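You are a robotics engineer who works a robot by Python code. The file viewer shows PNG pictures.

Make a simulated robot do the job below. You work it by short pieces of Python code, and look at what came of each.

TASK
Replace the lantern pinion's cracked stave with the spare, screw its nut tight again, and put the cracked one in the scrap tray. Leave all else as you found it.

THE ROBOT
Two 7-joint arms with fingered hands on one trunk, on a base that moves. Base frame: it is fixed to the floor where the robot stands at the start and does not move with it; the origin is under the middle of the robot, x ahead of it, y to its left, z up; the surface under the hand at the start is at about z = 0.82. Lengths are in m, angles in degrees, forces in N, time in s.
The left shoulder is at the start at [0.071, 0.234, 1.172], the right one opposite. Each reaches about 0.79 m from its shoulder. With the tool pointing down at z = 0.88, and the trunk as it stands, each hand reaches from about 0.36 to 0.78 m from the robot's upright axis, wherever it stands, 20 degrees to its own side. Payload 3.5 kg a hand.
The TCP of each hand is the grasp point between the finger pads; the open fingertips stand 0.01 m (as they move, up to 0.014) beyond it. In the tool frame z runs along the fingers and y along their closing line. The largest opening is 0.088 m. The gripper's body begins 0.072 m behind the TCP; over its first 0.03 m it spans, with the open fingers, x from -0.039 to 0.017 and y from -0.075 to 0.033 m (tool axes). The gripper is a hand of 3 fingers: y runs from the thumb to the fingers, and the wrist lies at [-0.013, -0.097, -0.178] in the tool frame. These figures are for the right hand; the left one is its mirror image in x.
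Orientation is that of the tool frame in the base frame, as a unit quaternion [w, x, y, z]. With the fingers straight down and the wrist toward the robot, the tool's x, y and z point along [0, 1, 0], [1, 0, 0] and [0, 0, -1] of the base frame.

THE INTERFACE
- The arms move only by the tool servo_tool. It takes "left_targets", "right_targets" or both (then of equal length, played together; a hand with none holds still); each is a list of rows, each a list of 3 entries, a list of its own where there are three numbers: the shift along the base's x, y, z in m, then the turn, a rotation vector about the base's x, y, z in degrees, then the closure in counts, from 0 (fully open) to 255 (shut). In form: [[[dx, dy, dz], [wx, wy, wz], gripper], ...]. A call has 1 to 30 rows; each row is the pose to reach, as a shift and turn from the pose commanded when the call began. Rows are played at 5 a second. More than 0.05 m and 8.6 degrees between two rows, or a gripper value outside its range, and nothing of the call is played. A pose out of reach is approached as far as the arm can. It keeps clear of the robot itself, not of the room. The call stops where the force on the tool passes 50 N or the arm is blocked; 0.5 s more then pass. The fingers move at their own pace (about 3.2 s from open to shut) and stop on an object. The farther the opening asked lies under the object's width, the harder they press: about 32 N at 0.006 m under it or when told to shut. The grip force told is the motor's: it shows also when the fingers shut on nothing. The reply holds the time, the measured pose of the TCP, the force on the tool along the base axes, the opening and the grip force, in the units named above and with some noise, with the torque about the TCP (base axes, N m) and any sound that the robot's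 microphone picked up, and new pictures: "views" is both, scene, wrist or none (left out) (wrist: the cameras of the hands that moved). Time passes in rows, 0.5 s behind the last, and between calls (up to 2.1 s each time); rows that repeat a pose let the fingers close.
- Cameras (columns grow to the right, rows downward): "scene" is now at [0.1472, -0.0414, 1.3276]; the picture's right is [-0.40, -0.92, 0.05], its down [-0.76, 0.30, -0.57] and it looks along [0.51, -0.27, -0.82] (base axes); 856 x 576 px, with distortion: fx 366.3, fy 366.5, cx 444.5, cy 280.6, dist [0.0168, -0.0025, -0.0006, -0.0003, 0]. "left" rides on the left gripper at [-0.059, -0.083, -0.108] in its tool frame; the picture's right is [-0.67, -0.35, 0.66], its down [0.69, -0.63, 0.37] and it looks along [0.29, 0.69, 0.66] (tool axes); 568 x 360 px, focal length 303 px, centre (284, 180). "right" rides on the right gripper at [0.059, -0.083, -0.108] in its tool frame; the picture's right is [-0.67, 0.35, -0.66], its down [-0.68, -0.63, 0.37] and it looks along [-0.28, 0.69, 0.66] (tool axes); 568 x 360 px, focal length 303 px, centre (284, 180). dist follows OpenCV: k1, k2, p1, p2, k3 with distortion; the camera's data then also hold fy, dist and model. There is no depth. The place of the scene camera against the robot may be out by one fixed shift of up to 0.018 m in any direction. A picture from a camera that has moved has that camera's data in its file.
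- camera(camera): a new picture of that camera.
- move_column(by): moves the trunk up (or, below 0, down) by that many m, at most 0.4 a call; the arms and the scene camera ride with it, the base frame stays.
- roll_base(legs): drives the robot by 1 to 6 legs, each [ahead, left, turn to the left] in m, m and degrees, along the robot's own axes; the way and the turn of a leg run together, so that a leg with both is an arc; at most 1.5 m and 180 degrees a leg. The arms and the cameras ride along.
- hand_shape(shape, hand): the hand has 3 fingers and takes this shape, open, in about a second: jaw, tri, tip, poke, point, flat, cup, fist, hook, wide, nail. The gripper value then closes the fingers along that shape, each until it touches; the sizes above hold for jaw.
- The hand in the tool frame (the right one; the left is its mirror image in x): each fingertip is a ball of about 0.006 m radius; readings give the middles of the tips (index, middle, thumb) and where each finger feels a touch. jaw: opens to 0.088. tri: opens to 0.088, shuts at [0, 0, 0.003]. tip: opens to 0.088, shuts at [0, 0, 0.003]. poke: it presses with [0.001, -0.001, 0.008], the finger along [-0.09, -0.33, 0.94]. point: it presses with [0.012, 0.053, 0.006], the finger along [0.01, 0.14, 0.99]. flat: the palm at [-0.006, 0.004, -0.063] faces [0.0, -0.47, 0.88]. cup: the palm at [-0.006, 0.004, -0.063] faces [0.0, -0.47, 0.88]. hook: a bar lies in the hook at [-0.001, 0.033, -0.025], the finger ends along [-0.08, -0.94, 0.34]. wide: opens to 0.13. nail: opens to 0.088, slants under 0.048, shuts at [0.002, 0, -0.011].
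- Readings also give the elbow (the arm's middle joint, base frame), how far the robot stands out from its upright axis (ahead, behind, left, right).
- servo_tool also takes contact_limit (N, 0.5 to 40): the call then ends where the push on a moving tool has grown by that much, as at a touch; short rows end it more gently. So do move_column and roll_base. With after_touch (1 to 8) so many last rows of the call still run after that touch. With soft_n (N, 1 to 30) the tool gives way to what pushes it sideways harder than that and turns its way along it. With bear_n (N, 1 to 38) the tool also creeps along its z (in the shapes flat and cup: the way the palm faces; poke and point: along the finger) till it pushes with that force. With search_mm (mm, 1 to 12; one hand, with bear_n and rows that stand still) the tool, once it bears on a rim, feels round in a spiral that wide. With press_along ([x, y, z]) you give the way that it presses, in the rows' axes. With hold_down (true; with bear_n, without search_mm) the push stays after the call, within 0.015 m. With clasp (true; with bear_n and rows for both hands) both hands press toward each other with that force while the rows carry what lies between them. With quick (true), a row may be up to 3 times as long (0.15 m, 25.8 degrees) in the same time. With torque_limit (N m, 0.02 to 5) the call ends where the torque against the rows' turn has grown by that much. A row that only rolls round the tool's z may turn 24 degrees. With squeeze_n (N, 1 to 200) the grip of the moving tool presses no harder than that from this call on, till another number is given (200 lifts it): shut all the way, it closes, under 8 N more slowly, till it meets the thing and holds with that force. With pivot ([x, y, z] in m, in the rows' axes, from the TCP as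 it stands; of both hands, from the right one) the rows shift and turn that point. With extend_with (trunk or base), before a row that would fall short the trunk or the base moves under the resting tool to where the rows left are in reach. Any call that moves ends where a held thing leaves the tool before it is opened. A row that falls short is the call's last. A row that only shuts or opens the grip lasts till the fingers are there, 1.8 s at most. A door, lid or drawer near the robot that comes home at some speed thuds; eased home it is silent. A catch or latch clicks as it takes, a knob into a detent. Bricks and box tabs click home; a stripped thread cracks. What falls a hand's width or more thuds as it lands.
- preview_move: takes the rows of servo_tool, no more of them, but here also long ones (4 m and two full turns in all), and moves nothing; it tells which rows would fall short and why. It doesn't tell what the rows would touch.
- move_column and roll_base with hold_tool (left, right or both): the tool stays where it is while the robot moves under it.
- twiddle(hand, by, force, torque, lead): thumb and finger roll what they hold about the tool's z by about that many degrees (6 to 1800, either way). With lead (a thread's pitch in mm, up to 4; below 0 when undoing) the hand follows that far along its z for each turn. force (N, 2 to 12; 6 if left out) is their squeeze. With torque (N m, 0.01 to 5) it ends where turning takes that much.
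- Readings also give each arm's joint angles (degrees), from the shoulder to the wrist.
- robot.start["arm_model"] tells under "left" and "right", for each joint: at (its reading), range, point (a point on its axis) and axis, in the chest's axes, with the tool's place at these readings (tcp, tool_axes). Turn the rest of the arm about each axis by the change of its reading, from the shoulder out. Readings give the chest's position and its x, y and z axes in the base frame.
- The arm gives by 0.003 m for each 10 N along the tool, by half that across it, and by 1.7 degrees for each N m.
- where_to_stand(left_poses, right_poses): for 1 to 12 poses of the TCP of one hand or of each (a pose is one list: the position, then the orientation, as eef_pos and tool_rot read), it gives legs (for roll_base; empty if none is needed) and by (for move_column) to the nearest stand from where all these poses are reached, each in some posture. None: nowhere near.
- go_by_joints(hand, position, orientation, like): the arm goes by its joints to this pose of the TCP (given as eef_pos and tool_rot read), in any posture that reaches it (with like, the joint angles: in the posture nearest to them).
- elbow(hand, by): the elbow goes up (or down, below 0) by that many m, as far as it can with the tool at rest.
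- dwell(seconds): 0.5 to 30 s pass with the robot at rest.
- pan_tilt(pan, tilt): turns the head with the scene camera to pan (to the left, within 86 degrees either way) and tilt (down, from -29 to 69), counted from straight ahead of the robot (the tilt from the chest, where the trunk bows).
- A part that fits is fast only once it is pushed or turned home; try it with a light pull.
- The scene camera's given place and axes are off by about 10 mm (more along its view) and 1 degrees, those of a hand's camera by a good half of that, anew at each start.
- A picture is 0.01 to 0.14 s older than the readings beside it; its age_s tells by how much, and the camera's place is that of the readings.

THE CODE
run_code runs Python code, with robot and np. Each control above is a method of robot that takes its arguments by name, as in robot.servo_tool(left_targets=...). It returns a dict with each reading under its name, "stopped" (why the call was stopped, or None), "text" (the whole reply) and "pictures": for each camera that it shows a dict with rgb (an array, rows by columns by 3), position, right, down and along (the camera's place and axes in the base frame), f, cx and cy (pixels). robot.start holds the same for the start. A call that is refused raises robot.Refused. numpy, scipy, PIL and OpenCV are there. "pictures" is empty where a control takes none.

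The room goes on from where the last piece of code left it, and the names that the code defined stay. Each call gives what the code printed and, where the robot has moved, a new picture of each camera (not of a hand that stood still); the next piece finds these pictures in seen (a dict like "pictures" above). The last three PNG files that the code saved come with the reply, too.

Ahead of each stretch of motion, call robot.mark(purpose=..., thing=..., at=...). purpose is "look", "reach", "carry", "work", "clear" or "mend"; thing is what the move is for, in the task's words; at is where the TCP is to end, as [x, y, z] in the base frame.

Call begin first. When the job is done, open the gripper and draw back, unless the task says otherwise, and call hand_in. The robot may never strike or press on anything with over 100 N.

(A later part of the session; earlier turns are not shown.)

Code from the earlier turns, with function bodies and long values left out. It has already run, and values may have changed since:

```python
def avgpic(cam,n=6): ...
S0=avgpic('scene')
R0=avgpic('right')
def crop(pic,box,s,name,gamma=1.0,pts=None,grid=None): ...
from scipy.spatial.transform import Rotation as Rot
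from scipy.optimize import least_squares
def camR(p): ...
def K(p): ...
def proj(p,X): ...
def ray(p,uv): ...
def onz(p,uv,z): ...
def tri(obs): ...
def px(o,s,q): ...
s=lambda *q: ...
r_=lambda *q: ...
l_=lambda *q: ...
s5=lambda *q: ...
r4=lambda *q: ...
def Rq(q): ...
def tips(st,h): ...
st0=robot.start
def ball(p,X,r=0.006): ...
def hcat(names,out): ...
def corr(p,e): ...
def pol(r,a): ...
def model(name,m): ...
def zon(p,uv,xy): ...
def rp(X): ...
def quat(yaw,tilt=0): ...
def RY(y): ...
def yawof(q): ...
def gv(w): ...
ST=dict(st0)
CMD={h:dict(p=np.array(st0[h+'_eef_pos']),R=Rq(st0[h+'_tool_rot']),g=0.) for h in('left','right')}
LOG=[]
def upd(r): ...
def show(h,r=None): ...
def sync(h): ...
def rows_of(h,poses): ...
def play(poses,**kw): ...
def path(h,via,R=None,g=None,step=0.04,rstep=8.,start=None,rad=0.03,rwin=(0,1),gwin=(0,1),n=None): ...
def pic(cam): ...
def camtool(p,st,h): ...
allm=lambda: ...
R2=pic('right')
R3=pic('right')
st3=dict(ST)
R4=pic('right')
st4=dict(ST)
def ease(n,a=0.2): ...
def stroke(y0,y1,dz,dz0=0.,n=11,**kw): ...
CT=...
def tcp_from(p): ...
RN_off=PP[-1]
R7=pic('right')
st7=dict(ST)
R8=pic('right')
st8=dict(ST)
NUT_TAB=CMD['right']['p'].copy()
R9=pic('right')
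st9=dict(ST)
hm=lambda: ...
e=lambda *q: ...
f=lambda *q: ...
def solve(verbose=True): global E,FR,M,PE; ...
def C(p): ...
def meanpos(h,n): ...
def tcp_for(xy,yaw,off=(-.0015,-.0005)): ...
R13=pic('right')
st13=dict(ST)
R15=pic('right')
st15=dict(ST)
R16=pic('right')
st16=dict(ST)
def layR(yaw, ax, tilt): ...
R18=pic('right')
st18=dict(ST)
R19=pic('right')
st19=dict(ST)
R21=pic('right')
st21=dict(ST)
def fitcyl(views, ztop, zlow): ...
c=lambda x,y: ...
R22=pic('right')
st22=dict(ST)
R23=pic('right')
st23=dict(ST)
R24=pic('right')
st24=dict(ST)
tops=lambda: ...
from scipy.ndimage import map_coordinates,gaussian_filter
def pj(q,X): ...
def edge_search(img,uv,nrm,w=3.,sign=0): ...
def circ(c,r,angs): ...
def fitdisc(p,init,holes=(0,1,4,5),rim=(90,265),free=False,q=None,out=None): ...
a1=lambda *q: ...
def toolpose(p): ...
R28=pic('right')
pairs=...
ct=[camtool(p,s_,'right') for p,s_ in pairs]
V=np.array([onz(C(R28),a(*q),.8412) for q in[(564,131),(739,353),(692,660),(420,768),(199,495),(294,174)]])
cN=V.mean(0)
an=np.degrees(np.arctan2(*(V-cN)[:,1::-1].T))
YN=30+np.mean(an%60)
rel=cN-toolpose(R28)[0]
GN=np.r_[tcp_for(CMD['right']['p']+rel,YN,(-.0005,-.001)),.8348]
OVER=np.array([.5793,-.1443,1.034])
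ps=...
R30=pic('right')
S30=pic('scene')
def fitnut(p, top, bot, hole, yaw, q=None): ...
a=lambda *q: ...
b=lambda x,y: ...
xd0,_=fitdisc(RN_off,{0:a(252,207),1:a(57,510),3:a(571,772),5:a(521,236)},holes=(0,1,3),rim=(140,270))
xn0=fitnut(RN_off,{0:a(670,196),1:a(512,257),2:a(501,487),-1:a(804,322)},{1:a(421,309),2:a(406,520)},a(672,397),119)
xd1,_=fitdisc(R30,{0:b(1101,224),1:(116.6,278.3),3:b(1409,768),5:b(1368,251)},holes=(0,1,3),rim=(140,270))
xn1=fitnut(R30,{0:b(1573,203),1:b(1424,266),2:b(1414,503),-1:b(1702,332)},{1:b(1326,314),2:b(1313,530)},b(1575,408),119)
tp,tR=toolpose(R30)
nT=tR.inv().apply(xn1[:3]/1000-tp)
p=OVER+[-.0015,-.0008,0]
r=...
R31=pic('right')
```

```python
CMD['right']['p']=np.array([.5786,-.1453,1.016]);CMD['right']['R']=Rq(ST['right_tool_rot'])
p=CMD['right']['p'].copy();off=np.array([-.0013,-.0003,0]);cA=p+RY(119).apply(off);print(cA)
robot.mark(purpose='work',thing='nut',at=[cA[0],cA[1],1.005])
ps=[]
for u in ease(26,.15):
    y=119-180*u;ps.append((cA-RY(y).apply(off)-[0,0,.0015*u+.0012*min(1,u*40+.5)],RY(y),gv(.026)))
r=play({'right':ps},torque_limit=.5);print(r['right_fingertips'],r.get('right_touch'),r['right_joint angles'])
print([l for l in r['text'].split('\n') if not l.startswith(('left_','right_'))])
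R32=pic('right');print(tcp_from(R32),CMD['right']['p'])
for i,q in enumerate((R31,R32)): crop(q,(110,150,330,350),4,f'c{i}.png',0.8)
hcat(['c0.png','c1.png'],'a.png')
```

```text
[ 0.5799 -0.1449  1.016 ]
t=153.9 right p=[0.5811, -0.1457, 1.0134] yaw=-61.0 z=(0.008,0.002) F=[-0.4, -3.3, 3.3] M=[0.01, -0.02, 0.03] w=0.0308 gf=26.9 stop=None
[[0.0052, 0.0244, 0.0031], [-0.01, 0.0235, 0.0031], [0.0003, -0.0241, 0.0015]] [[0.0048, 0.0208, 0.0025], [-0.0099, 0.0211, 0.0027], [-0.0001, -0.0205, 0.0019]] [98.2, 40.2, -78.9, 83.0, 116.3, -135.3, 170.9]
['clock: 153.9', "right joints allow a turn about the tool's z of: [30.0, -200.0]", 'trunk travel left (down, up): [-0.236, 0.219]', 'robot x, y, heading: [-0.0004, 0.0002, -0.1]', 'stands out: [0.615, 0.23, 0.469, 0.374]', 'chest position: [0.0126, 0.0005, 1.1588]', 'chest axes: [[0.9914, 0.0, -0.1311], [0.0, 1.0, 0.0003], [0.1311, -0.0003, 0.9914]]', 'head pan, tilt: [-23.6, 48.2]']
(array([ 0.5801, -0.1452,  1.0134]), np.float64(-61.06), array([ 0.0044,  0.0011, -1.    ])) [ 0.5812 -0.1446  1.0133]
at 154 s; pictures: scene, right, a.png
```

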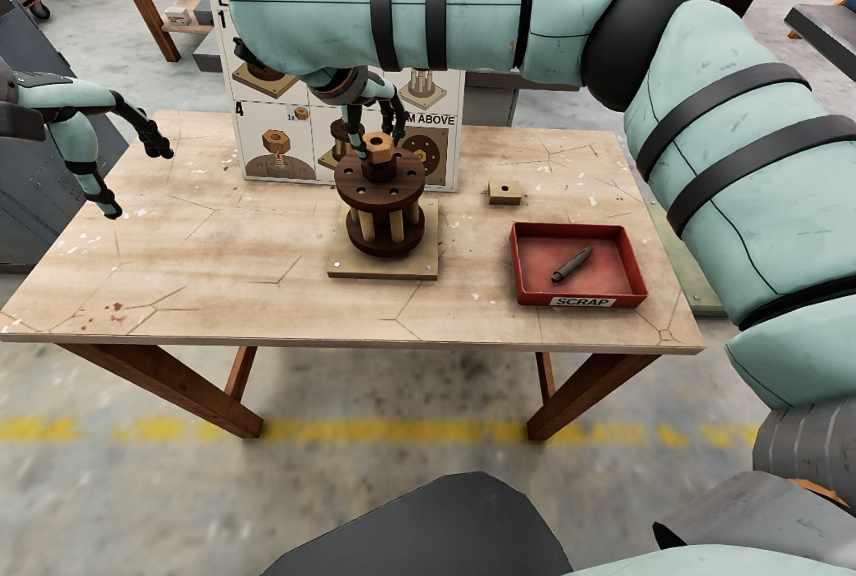

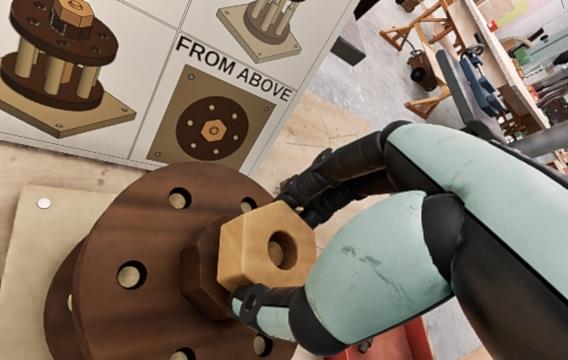

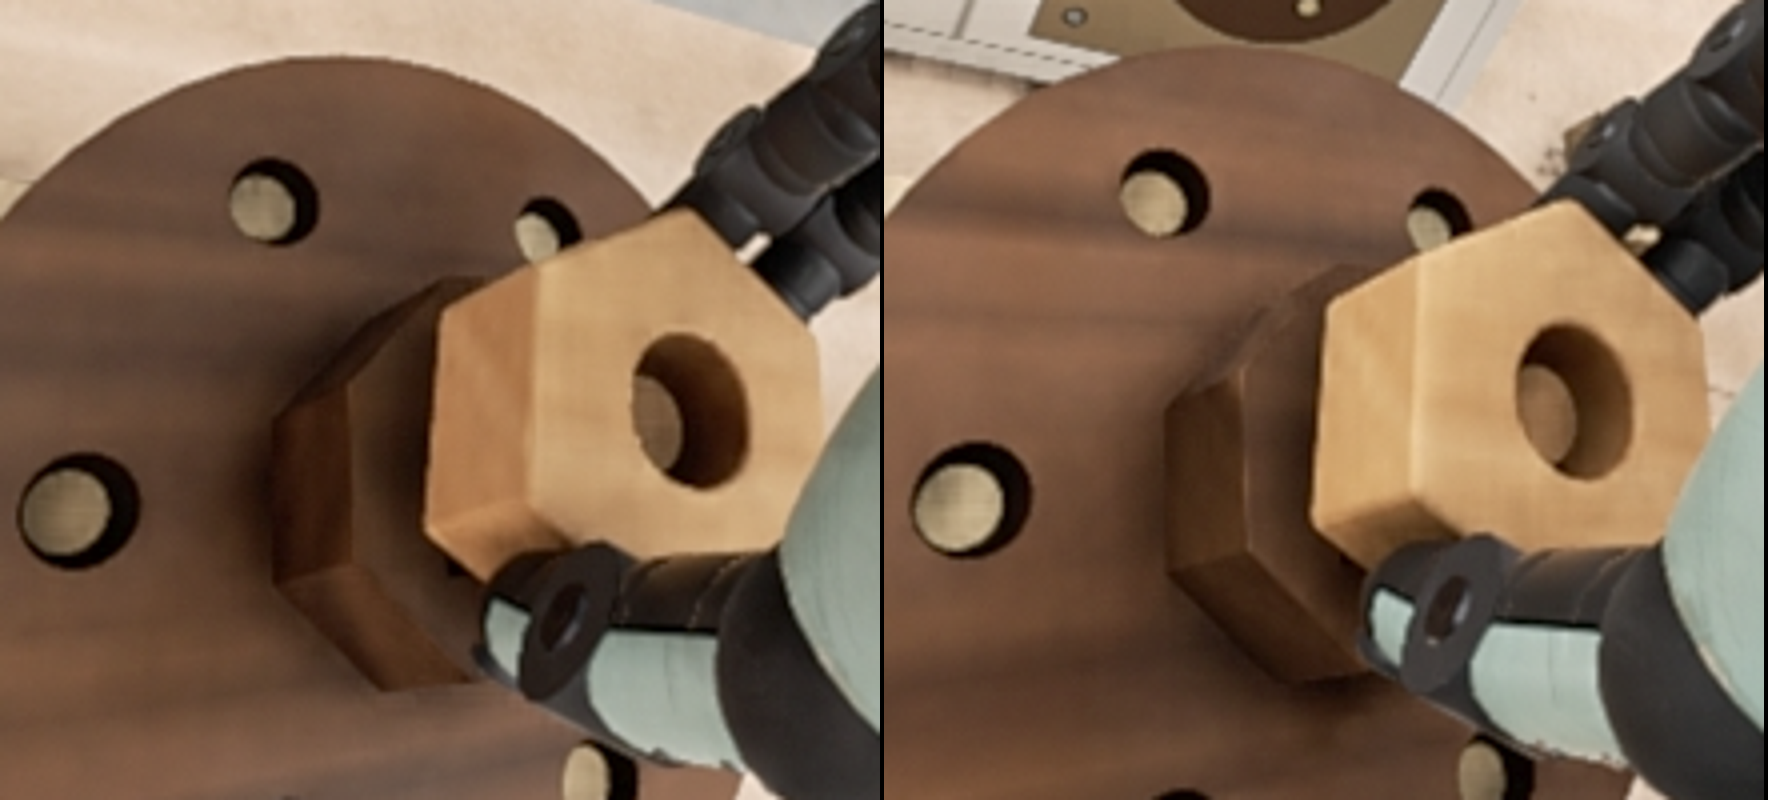

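```python
def stroke(y0,y1,dz,to=None,n=11,**kw):
    c=CMD['right'];p=c['p'].copy();yc=yawof(np.roll(c['R'].as_quat(),1));Z=np.array([0,0,1.]);to=p if to is None else np.array(to)
    e=(c['R']*RY(yc).inv()).as_rotvec()
    ps=[(p,c['R'],gv(0.064))]+[(p+(to-p)*u,Rot.from_rotvec(e*(1-u))*RY(yc+(y0-yc)*u),gv(0.064)) for u in ease(10)]
    ps+=[(to,RY(y0),gv(0.026))]+([(to+Z*dz*u,RY(y0+(y1-y0)*u),gv(0.026)) for u in ease(n)] if n else [])
    r=play({'right':ps},**kw);print(r.get('right_touch'),r['right_joint angles'],[l for l in r['text'].split('\n') if not l.startswith(('left','right','clock','trunk','robot x','stands','chest','head'))]);return r
CMD['right']['R']=Rot.concatenate([Rq(ST['right_tool_rot']),toolpose(R32)[1]]).mean()
ON=180;PP=[R32]
r=stroke(119,-58,-.0015,to=[.5798,-.1452,1.0152],torque_limit=.5);ON+=177;PP.append(pic('right'))
if not r['stopped']:
    r=stroke(122,-58,-.0015,torque_limit=.5);ON+=180;PP.append(pic('right'))
for i,p in enumerate(PP): crop(p,(170,180,330,330),4,f'c{i}.png',0.8)
hcat([f'c{i}.png' for i in range(len(PP))],'a.png');print(ON,CMD['right']['p'])
```

```text
t=162.1 right p=[0.5814, -0.1464, 1.0121] yaw=-58.1 z=(-0.002,0.001) F=[0.8, -3.0, -0.9] M=[-0.05, -0.07, 0.04] w=0.0307 gf=21.5 stop=None
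[[0.0056, 0.0199, 0.0037], [-0.0094, 0.0202, 0.0046], [-0.0005, -0.0221, 0.0021]] [99.6, 41.5, -81.1, 84.7, 114.5, -130.5, 166.3] []
t=169.2 right p=[0.5796, -0.146, 1.012] yaw=-58.0 z=(-0.001,0.002) F=[1.8, -2.8, -0.4] M=[-0.03, 0.02, 0.05] w=0.031 gf=27.0 stop=None
[[0.0048, 0.0197, 0.0023], [-0.0098, 0.0222, 0.0033], [-0.0013, -0.021, 0.0025]] [99.3, 41.5, -81.2, 85.0, 114.2, -130.3, 166.3] []
537 [ 0.5798 -0.1452  1.0122]
at 169 s; pictures: scene, right, a.png
```

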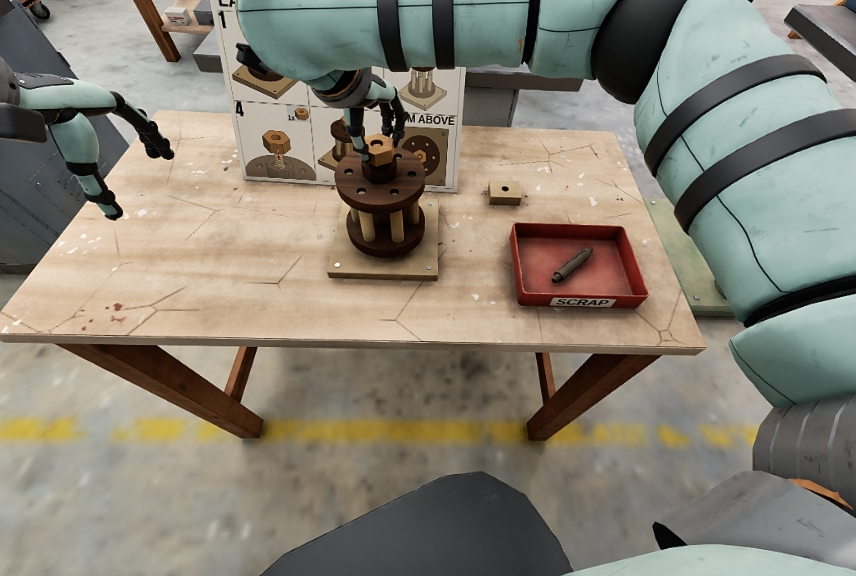

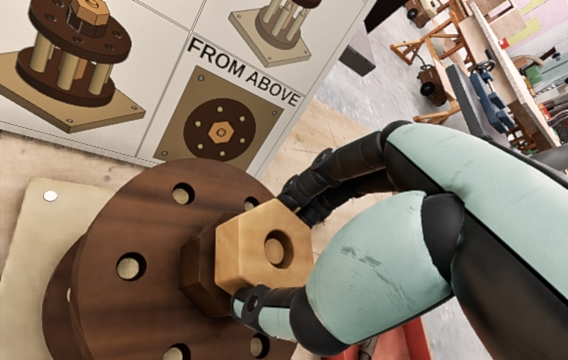

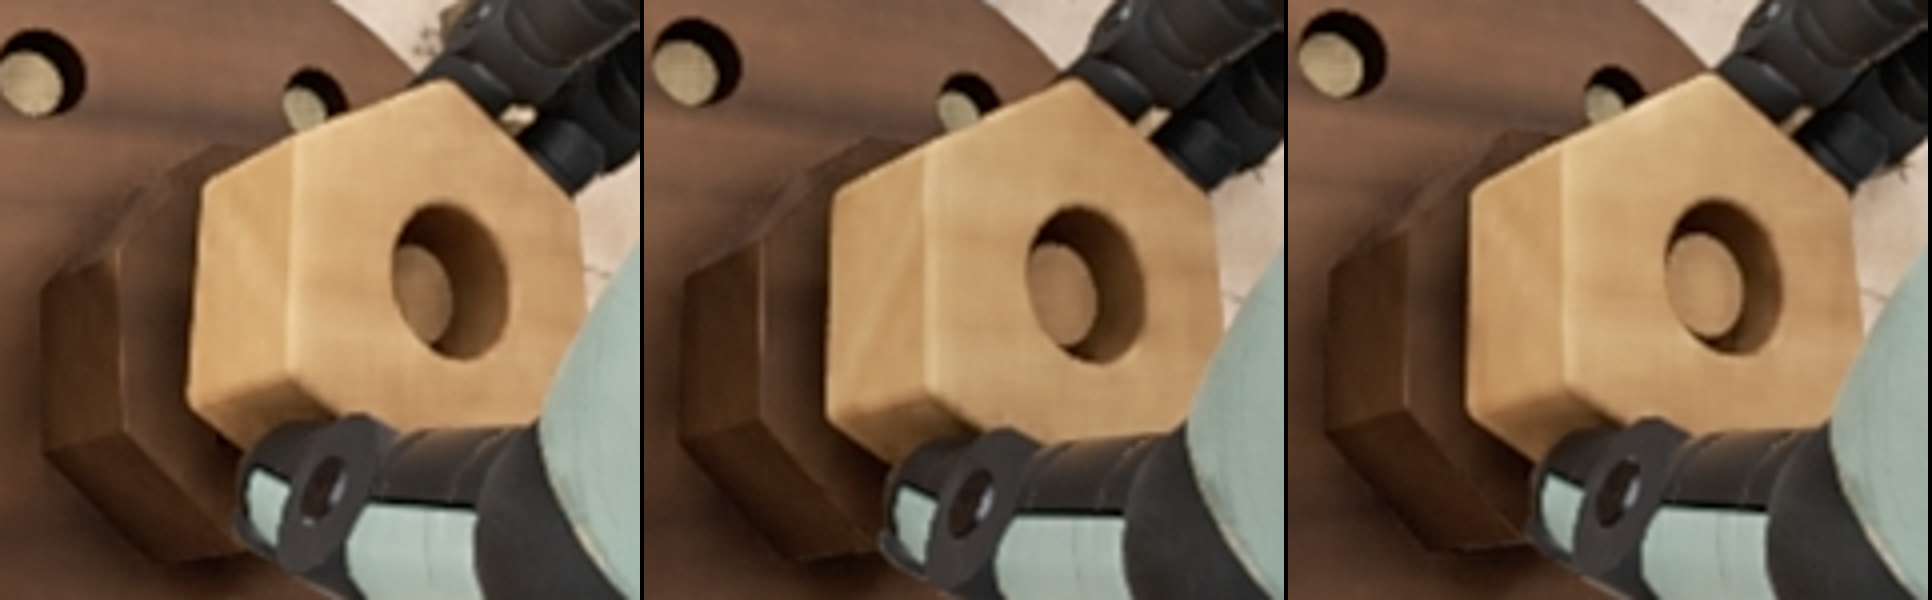

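```python
PP=[]
for i in range(4):
    r=stroke(122,-58,-.0016,to=CMD['right']['p']+[0,-.0001,.0004],torque_limit=.4);ON+=180;PP.append(pic('right'))
    if r['stopped'] or abs(r['right_moment'][2])>.2: break
PP=PP[-2:]+[R2]
for i,p in enumerate(PP): crop(p,(170,180,330,330),4,f'c{i}.png',0.8)
hcat([f'c{i}.png' for i in range(len(PP))],'a.png');print(ON,CMD['right']['p'])
```

```text
t=176.4 right p=[0.5795, -0.1463, 1.0102] yaw=-58.0 z=(-0.003,0.003) F=[2.8, -1.6, 0.5] M=[-0.04, 0.0, 0.01] w=0.0306 gf=25.0 stop=None
[[0.0057, 0.02, 0.0023], [-0.0098, 0.0208, 0.0041], [-0.0003, -0.0219, 0.0012]] [99.6, 41.6, -82.1, 85.0, 114.0, -129.4, 165.8] []
t=183.8 right p=[0.5765, -0.1471, 1.008] yaw=-57.7 z=(-0.005,0.003) F=[-5.4, -5.3, 0.2] M=[-0.07, -0.04, -0.02] w=0.0313 gf=30.9 stop=None
[[0.0061, 0.0207, 0.0037], [-0.008, 0.0195, 0.0047], [0.0011, -0.0217, 0.0022]] [99.7, 41.8, -82.4, 85.4, 113.9, -128.8, 165.4] []
t=191.8 right p=[0.5775, -0.1474, 1.0087] yaw=-58.1 z=(-0.001,-0.002) F=[-4.0, -3.3, 0.5] M=[0.02, 0.03, 0.02] w=0.0308 gf=21.2 stop=None
[[0.005, 0.0206, 0.004], [-0.0087, 0.018, 0.0043], [0.0032, -0.0215, 0.0014]] [100.6, 41.7, -83.8, 85.2, 114.1, -127.8, 165.5] []
t=199.9 right p=[0.5777, -0.1457, 1.007] yaw=-57.8 z=(-0.007,0.002) F=[-1.7, -0.6, -0.4] M=[-0.01, 0.0, -0.04] w=0.0297 gf=23.2 stop=None
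[[0.005, 0.0205, 0.0033], [-0.0082, 0.019, 0.004], [0.0023, -0.0211, 0.0023]] [101.2, 41.9, -84.7, 85.4, 114.1, -126.5, 164.7] []
1257 [ 0.5798 -0.1456  1.0074]
at 200 s; pictures: scene, right, a.png
```

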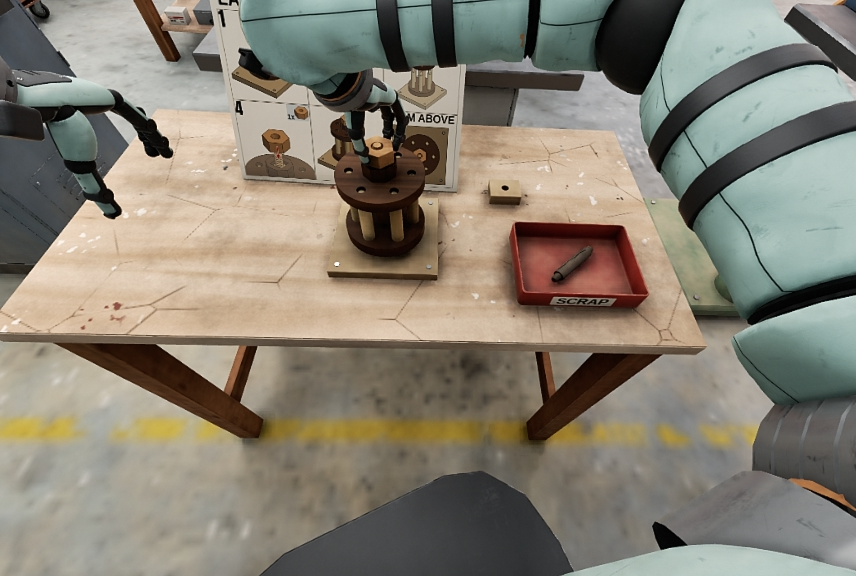

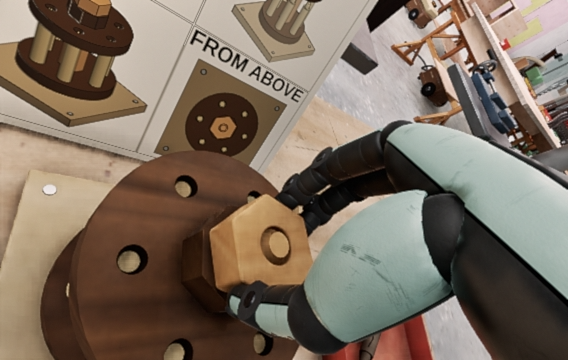

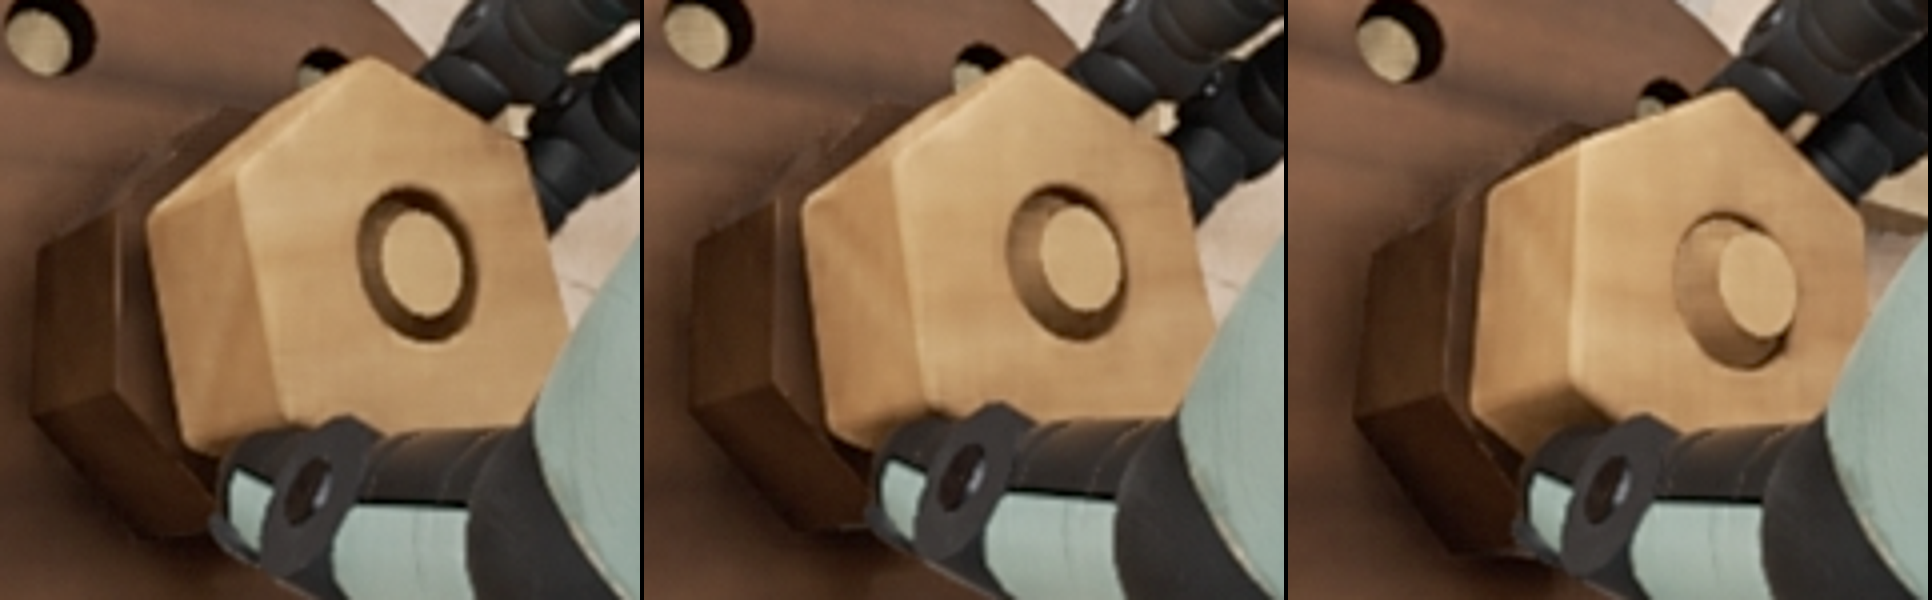

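```python
R33=PP[1]
b=lambda x,y:px((170,180),4,(x-644,y));c=lambda x,y:px((170,180),4,(x-1288,y))
xd,_=fitdisc(R33,{3:(186,187),4:(132,258),0:(261,345),5:(177,352)},holes=(3,4),rim=(-40,90))
xn=fitnut(R33,{0:b(1027,53),1:b(892,158),2:b(928,398),-1:b(1177,152)},{1:b(801,203),2:b(829,425)},b(1067,262),-58)
a=lambda *q:px((40,150),4,q)
xd2,_=fitdisc(R2,{3:a(632,159),4:a(400,429),0:a(900,808),5:a(552,828)},holes=(3,4),rim=(-40,90))
xn2=fitnut(R2,{0:c(1731,88),1:c(1579,141),2:c(1571,375),-1:c(1861,214)},{1:c(1490,194),2:c(1472,404)},c(1733,289),-53)
print(xn[:3]-xd[:3],xn2[:3]-xd2[:3],tcp_from(R33))
```

```text
[ 579.21 -145.12  969.01   -0.33   -0.17    0.23    6.46   65.67] n 93 mad 0.12
nut [ 579.24 -145.15 1011.91    0.19    0.18   12.92] 0.68
 level [ 579.23 -145.21 1011.81   13.02] tcp [ 0.577  -0.1456  1.0066]
[ 579.25 -145.28  969.02   -0.19   -0.84   -0.06    6.46   65.67] n 90 mad 0.11
nut [ 579.49 -145.57 1010.58   -0.17    0.93   -1.22] 1.04
 level [ 579.44 -145.68 1010.37   -0.91] tcp [ 0.5803 -0.1446  1.0049]
[ 0.0341 -0.0305 42.9006] [ 0.2361 -0.2932 41.5678] (array([ 0.577 , -0.1456,  1.0066]), np.float64(-57.87), array([-0.0073,  0.0011, -1.    ]))
at 200 s; pictures: none, as the robot has not moved
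```

```python
CMD['right']['p']=np.array([.5777,-.1460,1.007]);CMD['right']['R']=Rot.concatenate([Rq(l['right_tool_rot']) for l in LOG[-3:]]).mean()
r=stroke(75,-45,-.001,to=[.5795,-.1448,1.0072],n=12,torque_limit=.3);ON=1244+120
R34=pic('right');print(tcp_from(R34))
for i,p in enumerate([R33,R34,R2]): crop(p,(170,180,330,330),4,f'c{i}.png',0.8)
hcat([f'c{i}.png' for i in range(3)],'a.png')
```

```text
t=207.4 right p=[0.5809, -0.1464, 1.0061] yaw=-45.0 z=(0.008,-0.003) F=[-2.1, -4.9, 0.4] M=[-0.01, 0.01, 0.02] w=0.03 gf=22.8 stop=None
[[0.005, 0.0194, 0.0029], [-0.0088, 0.0199, 0.0025], [-0.0005, -0.0231, 0.0021]] [97.5, 45.4, -80.3, 91.3, 103.5, -120.4, 151.3] []
(array([ 0.5797, -0.1458,  1.0057]), np.float64(-44.94), array([ 0.01  , -0.001 , -0.9999]))
at 207 s; pictures: scene, right, a.png
```

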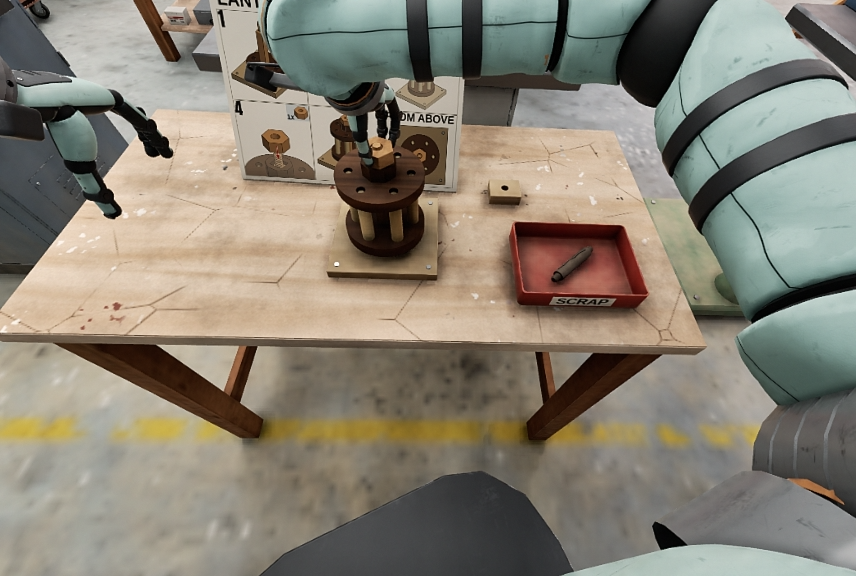

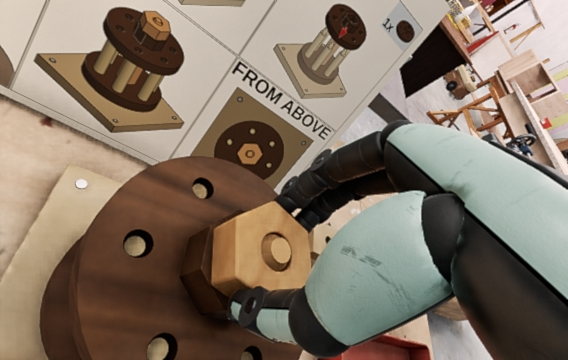

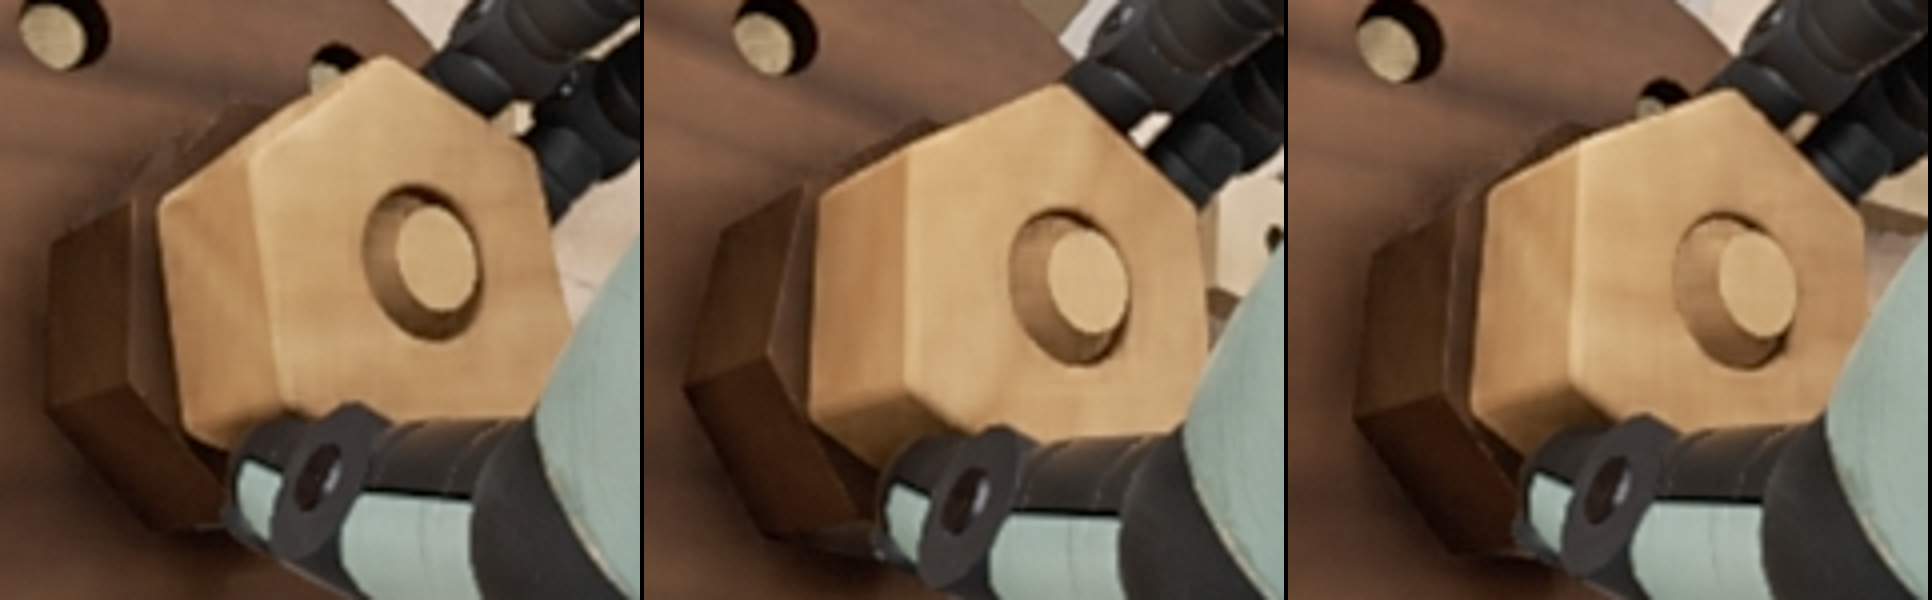

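```python
CMD['right']['R']=Rot.from_rotvec([-.001,-.006,0])*RY(-45)
r=stroke(77,77,0,to=CMD['right']['p']+[-.0003,-.0005,0],n=0)
p=CMD['right']['p'].copy()
ys=[74,68,61,54,47,41,36]+list(np.arange(32,-44,-4.))
r=play({'right':[(p-[0,0,.003*min(77-y,90)/360],RY(y),gv(.022)) for y in ys]},torque_limit=.35)
print(r.get('right_touch'),[l for l in r['text'].split('\n') if not l.startswith(('left','right','clock','trunk','robot x','stands','chest','head'))])
R35=pic('right');print(tcp_from(R35))
for i,p in enumerate([R34,R35,R2]): crop(p,(170,180,330,330),4,f'c{i}.png',0.8)
hcat([f'c{i}.png' for i in range(3)],'a.png')
```

```text
t=212.9 right p=[0.5789, -0.1438, 1.0057] yaw=77.0 z=(0.008,-0.003) F=[-1.8, 0.0, 0.3] M=[-0.02, 0.06, 0.02] w=0.0306 gf=30.5 stop=None
[[0.0031, 0.0199, 0.0039], [-0.0101, 0.0191, 0.0023], [0.0003, -0.0224, 0.0024]] [75.6, 50.7, -48.7, 76.7, 126.9, -86.8, -14.8] []
t=218.8 right p=[0.5806, -0.1448, 1.0041] yaw=-29.6 z=(0.000,-0.004) F=[3.2, -1.5, -0.1] M=[-0.03, -0.06, 0.37] w=0.0275 gf=30.0 stop=stopped in row 25 (right hand): the torque grew by the amount asked; the commanded pose is now the measured one
[[0.0064, 0.0197, 0.0037], [-0.0091, 0.0211, 0.0035], [-0.0023, -0.0226, 0.0019]] ['stopped in row 25 (right hand): the torque grew by the amount asked; the commanded pose is now the measured one']
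(array([ 0.5816, -0.1456,  1.0056]), np.float64(-29.73), array([-0.0015, -0.0066, -1.    ]))
at 219 s; pictures: scene, right, a.png
```

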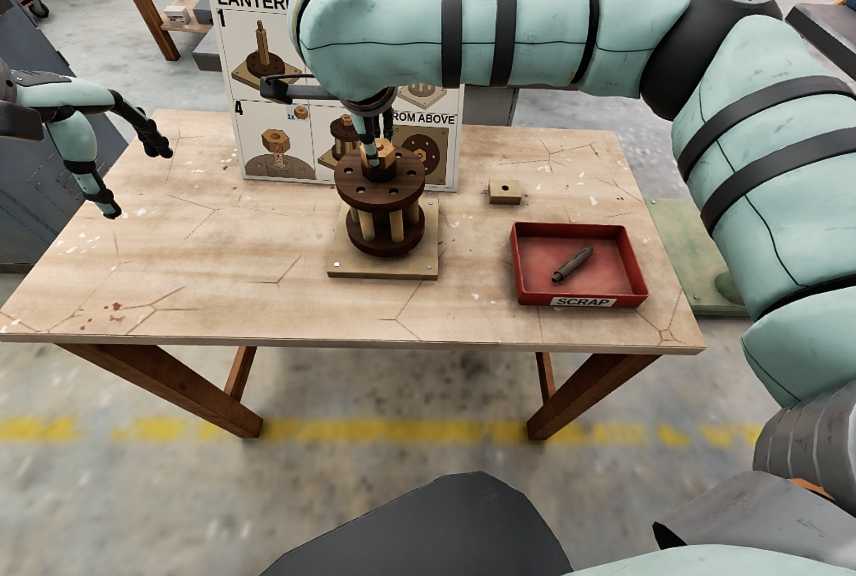

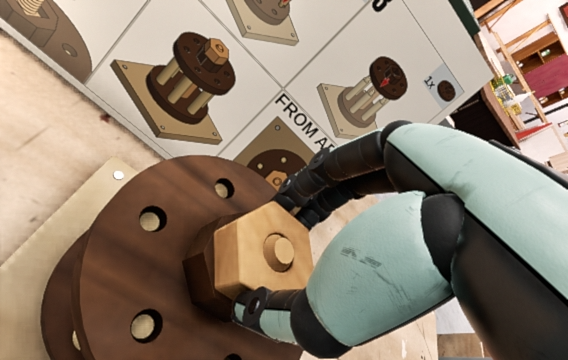

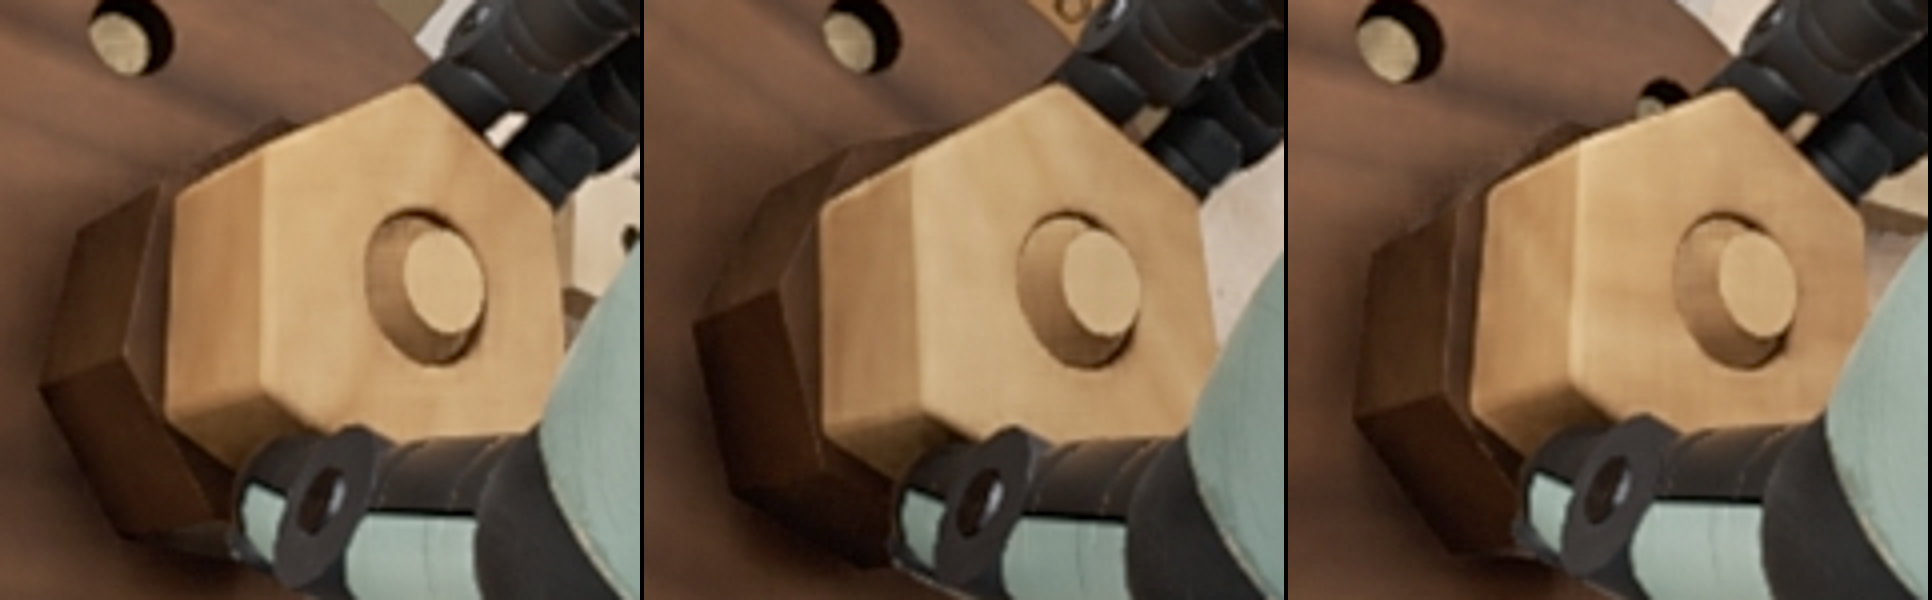

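```python
xn5=fitnut(R35,{0:b(1059,82),1:b(911,159),2:b(921,398),-1:b(1199,197)},{1:b(820,211),2:b(824,431)},b(1077,290),-30)
p=CMD['right']['p'].copy();Rn=CMD['right']['R']
r=play({'right':[(p,Rot.from_euler('z',-d,degrees=True)*Rn,gv(.022)) for d in np.arange(1.5,18.1,1.5)]},torque_limit=.25)
print(r.get('right_touch'),[l for l in r['text'].split('\n') if not l.startswith(('left','right','clock','trunk','robot x','stands','chest','head'))])
R36=pic('right');print(tcp_from(R36))
for i,p in enumerate([R35,R36,R2]): crop(p,(170,180,330,330),4,f'c{i}.png',0.8)
hcat([f'c{i}.png' for i in range(3)],'a.png')
```

```text
nut [ 580.36 -145.08 1011.56   -0.88    1.74    4.78] 0.83
 level [ 580.4  -145.38 1011.03    5.47] tcp [ 0.5816 -0.1456  1.0056]
t=222.0 right p=[0.5783, -0.1473, 1.0055] yaw=-48.1 z=(-0.001,-0.009) F=[-7.8, -8.0, 0.7] M=[-0.04, -0.01, 0.47] w=0.0258 gf=24.1 stop=None
[[0.0036, 0.021, 0.0027], [-0.0091, 0.0162, 0.0034], [-0.0033, -0.0223, 0.0019]] []
(array([ 0.5788, -0.1469,  1.0053]), np.float64(-47.99), array([-0.0015, -0.0093, -1.    ]))
at 222 s; pictures: scene, right, a.png
```

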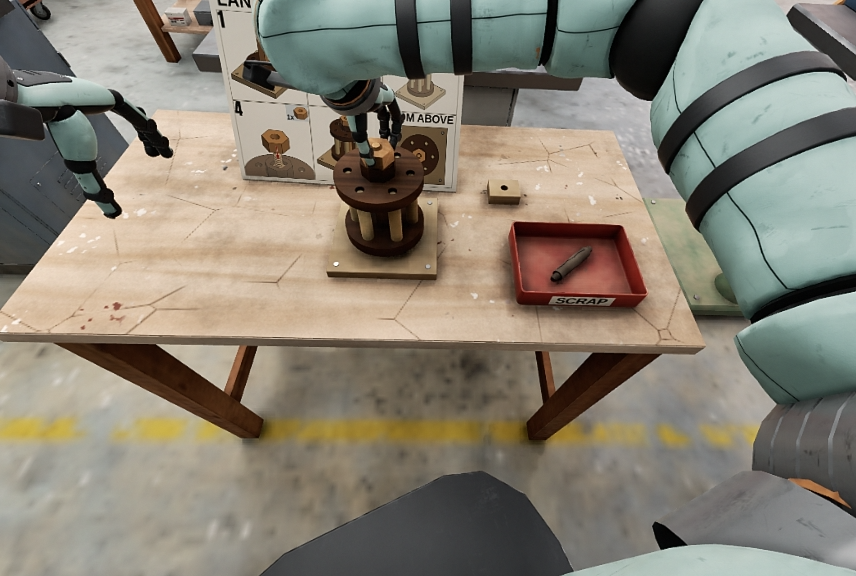

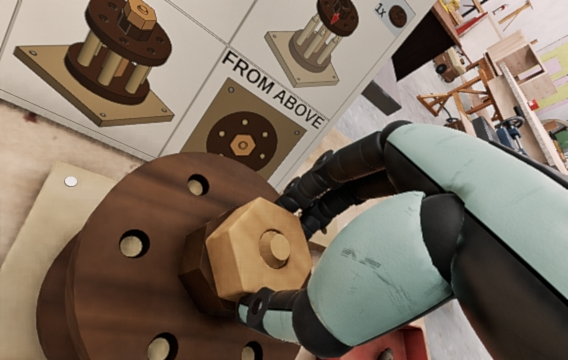

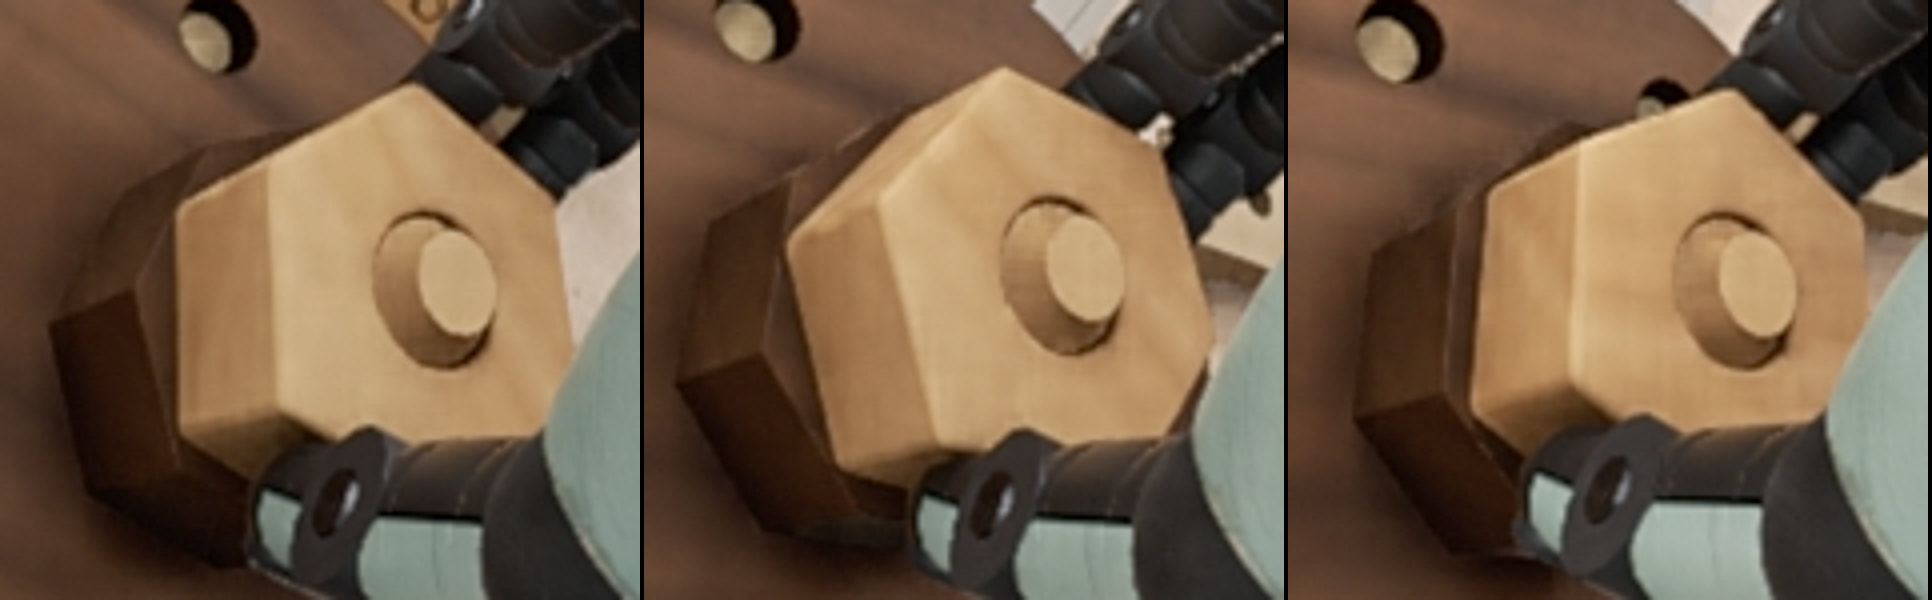

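```python
xn6=fitnut(R36,{0:b(1002,65),1:b(878,203),2:b(940,444),-1:b(1158,148)},{1:b(788,243),2:b(838,467)},b(1061,275),-30)
def protr(p,hole,stud,zn):
    q=C(p);img=gaussian_filter(p['rgb'].astype(float).mean(2),.5)
    cn=onz(q,hole,zn);zs=zon(q,stud,cn)[2];az=np.degrees(np.arctan2(*(q['position']-cn)[1::-1]))
    A1=az+np.arange(-100,101,5.);A2=az+np.arange(-120,121,5.)
    cv=lambda x,e=0,da=0:np.vstack([circ(np.r_[x[:2]/1000,zn],x[3]/1000+e,A1+da),circ(np.r_[x[:2]/1000,zn+x[2]/1000],x[4]/1000+e,A2+da)])
    x=np.r_[cn[:2]*1000,(zs-zn)*1000,8.2,5.7];sg=np.r_[np.ones(len(A1)),-np.ones(len(A2))]
    for it in range(3):
        U=pj(q,cv(x));V=pj(q,cv(x,0,.5))-U;W=pj(q,cv(x,.001))-U
        N=np.c_[V[:,1],-V[:,0]];N/=np.linalg.norm(N,axis=1)[:,None];N*=(np.sign((N*W).sum(1))*sg)[:,None]
        Eo,g=edge_search(img,U,N,2,1);ok=g>3
        x=least_squares(lambda y:np.r_[((pj(q,cv(y))-Eo)*N).sum(1)[ok],(y[3:]-RR)*WR],x,loss='cauchy',f_scale=.3).x
    return x[2:].round(2),ok.sum()
a0=lambda x,y:px((180,190),4,(x,y))
SETS=[('orig',R2,c(1733,289),c(1757,285),1.0112),('+60',R3,a0(401,247),a0(421,241),1.0117),('+172',R4,a0(395,250),a0(409,244),1.0126),('1244',R33,b(1067,262),b(1080,258),1.013),('1364',R34,b(1068,286),b(1087,280),1.012),('R35',R35,b(1077,290),b(1101,284),1.0112),('R36',R36,b(1061,275),b(1085,269),1.0112)]
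RR=np.array([8.2,5.7]);WR=.01
o=[protr(*s_[1:]) for s_ in SETS];RR=np.median([k[0][1:] for k in o],0);WR=1000
for s_,k in zip(SETS,o): print(s_[0],k,protr(*s_[1:]))
```

```text
nut [ 579.31 -145.02 1010.34   -0.07   -0.5     2.25] 0.83
 level [ 579.31 -144.93 1010.49    2.03] tcp [ 0.5788 -0.1469  1.0053]
orig (array([3.84, 8.68, 5.58]), np.int64(88)) (array([3.87, 8.66, 5.57]), np.int64(88))
+60 (array([2.97, 8.66, 5.59]), np.int64(90)) (array([2.94, 8.66, 5.57]), np.int64(90))
+172 (array([2.09, 8.57, 5.59]), np.int64(90)) (array([1.95, 8.66, 5.57]), np.int64(90))
1244 (array([1.99, 8.57, 5.56]), np.int64(90)) (array([1.85, 8.66, 5.57]), np.int64(90))
1364 (array([2.9 , 8.58, 5.51]), np.int64(89)) (array([2.81, 8.66, 5.57]), np.int64(89))
R35 (array([3.71, 8.71, 5.55]), np.int64(89)) (array([3.77, 8.66, 5.57]), np.int64(89))
R36 (array([3.84, 8.66, 5.57]), np.int64(88)) (array([3.83, 8.66, 5.57]), np.int64(88))
at 222 s; pictures: none, as the robot has not moved
```

```python
p=CMD['right']['p'].copy();RH=np.array([.47,-.32,1.11])
robot.mark(purpose='clear',thing='nut',at=list(RH))
s0=(p,CMD['right']['R'],gv(.068))
ps=[s0]+path('right',[p+[0,0,.065],RH],RY(-10),0.,start=s0,rad=.025,rwin=(.25,1))
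r=play({'right':ps})
print([l for l in r['text'].split('\n') if not l.startswith(('left','right'))])
SF=pic('scene');RF=pic('right')
crop(S0,(315,125,445,290),6,'c0.png',0.7);crop(SF,(315,125,445,290),6,'c1.png',0.7);hcat(['c0.png','c1.png'],'a.png')
crop(SF,(470,160,670,320),5,'b.png',0.7)
print([l for g in LOG for l in g['text'].split('\n') if any(w in l.lower() for w in('sound','thud','crack','click','hear'))])
```

```text
t=226.5 right p=[0.4702, -0.3196, 1.1127] yaw=-10.7 z=(-0.008,0.004) F=[-0.3, 0.5, -0.7] M=[-0.01, -0.01, 0.0] w=0.0848 gf=0.1 stop=None
['clock: 226.5', 'trunk travel left (down, up): [-0.235, 0.22]', 'robot x, y, heading: [-0.0004, 0.0002, -0.1]', 'stands out: [0.595, 0.23, 0.469, 0.582]', 'chest position: [0.0117, -0.001, 1.1576]', 'chest axes: [[0.9913, 0.0, -0.1313], [0.0001, 1.0, 0.0006], [0.1313, -0.0006, 0.9913]]', 'head pan, tilt: [-23.6, 48.2]']
[]
at 227 s; pictures: scene, right, a.png, b.png
```

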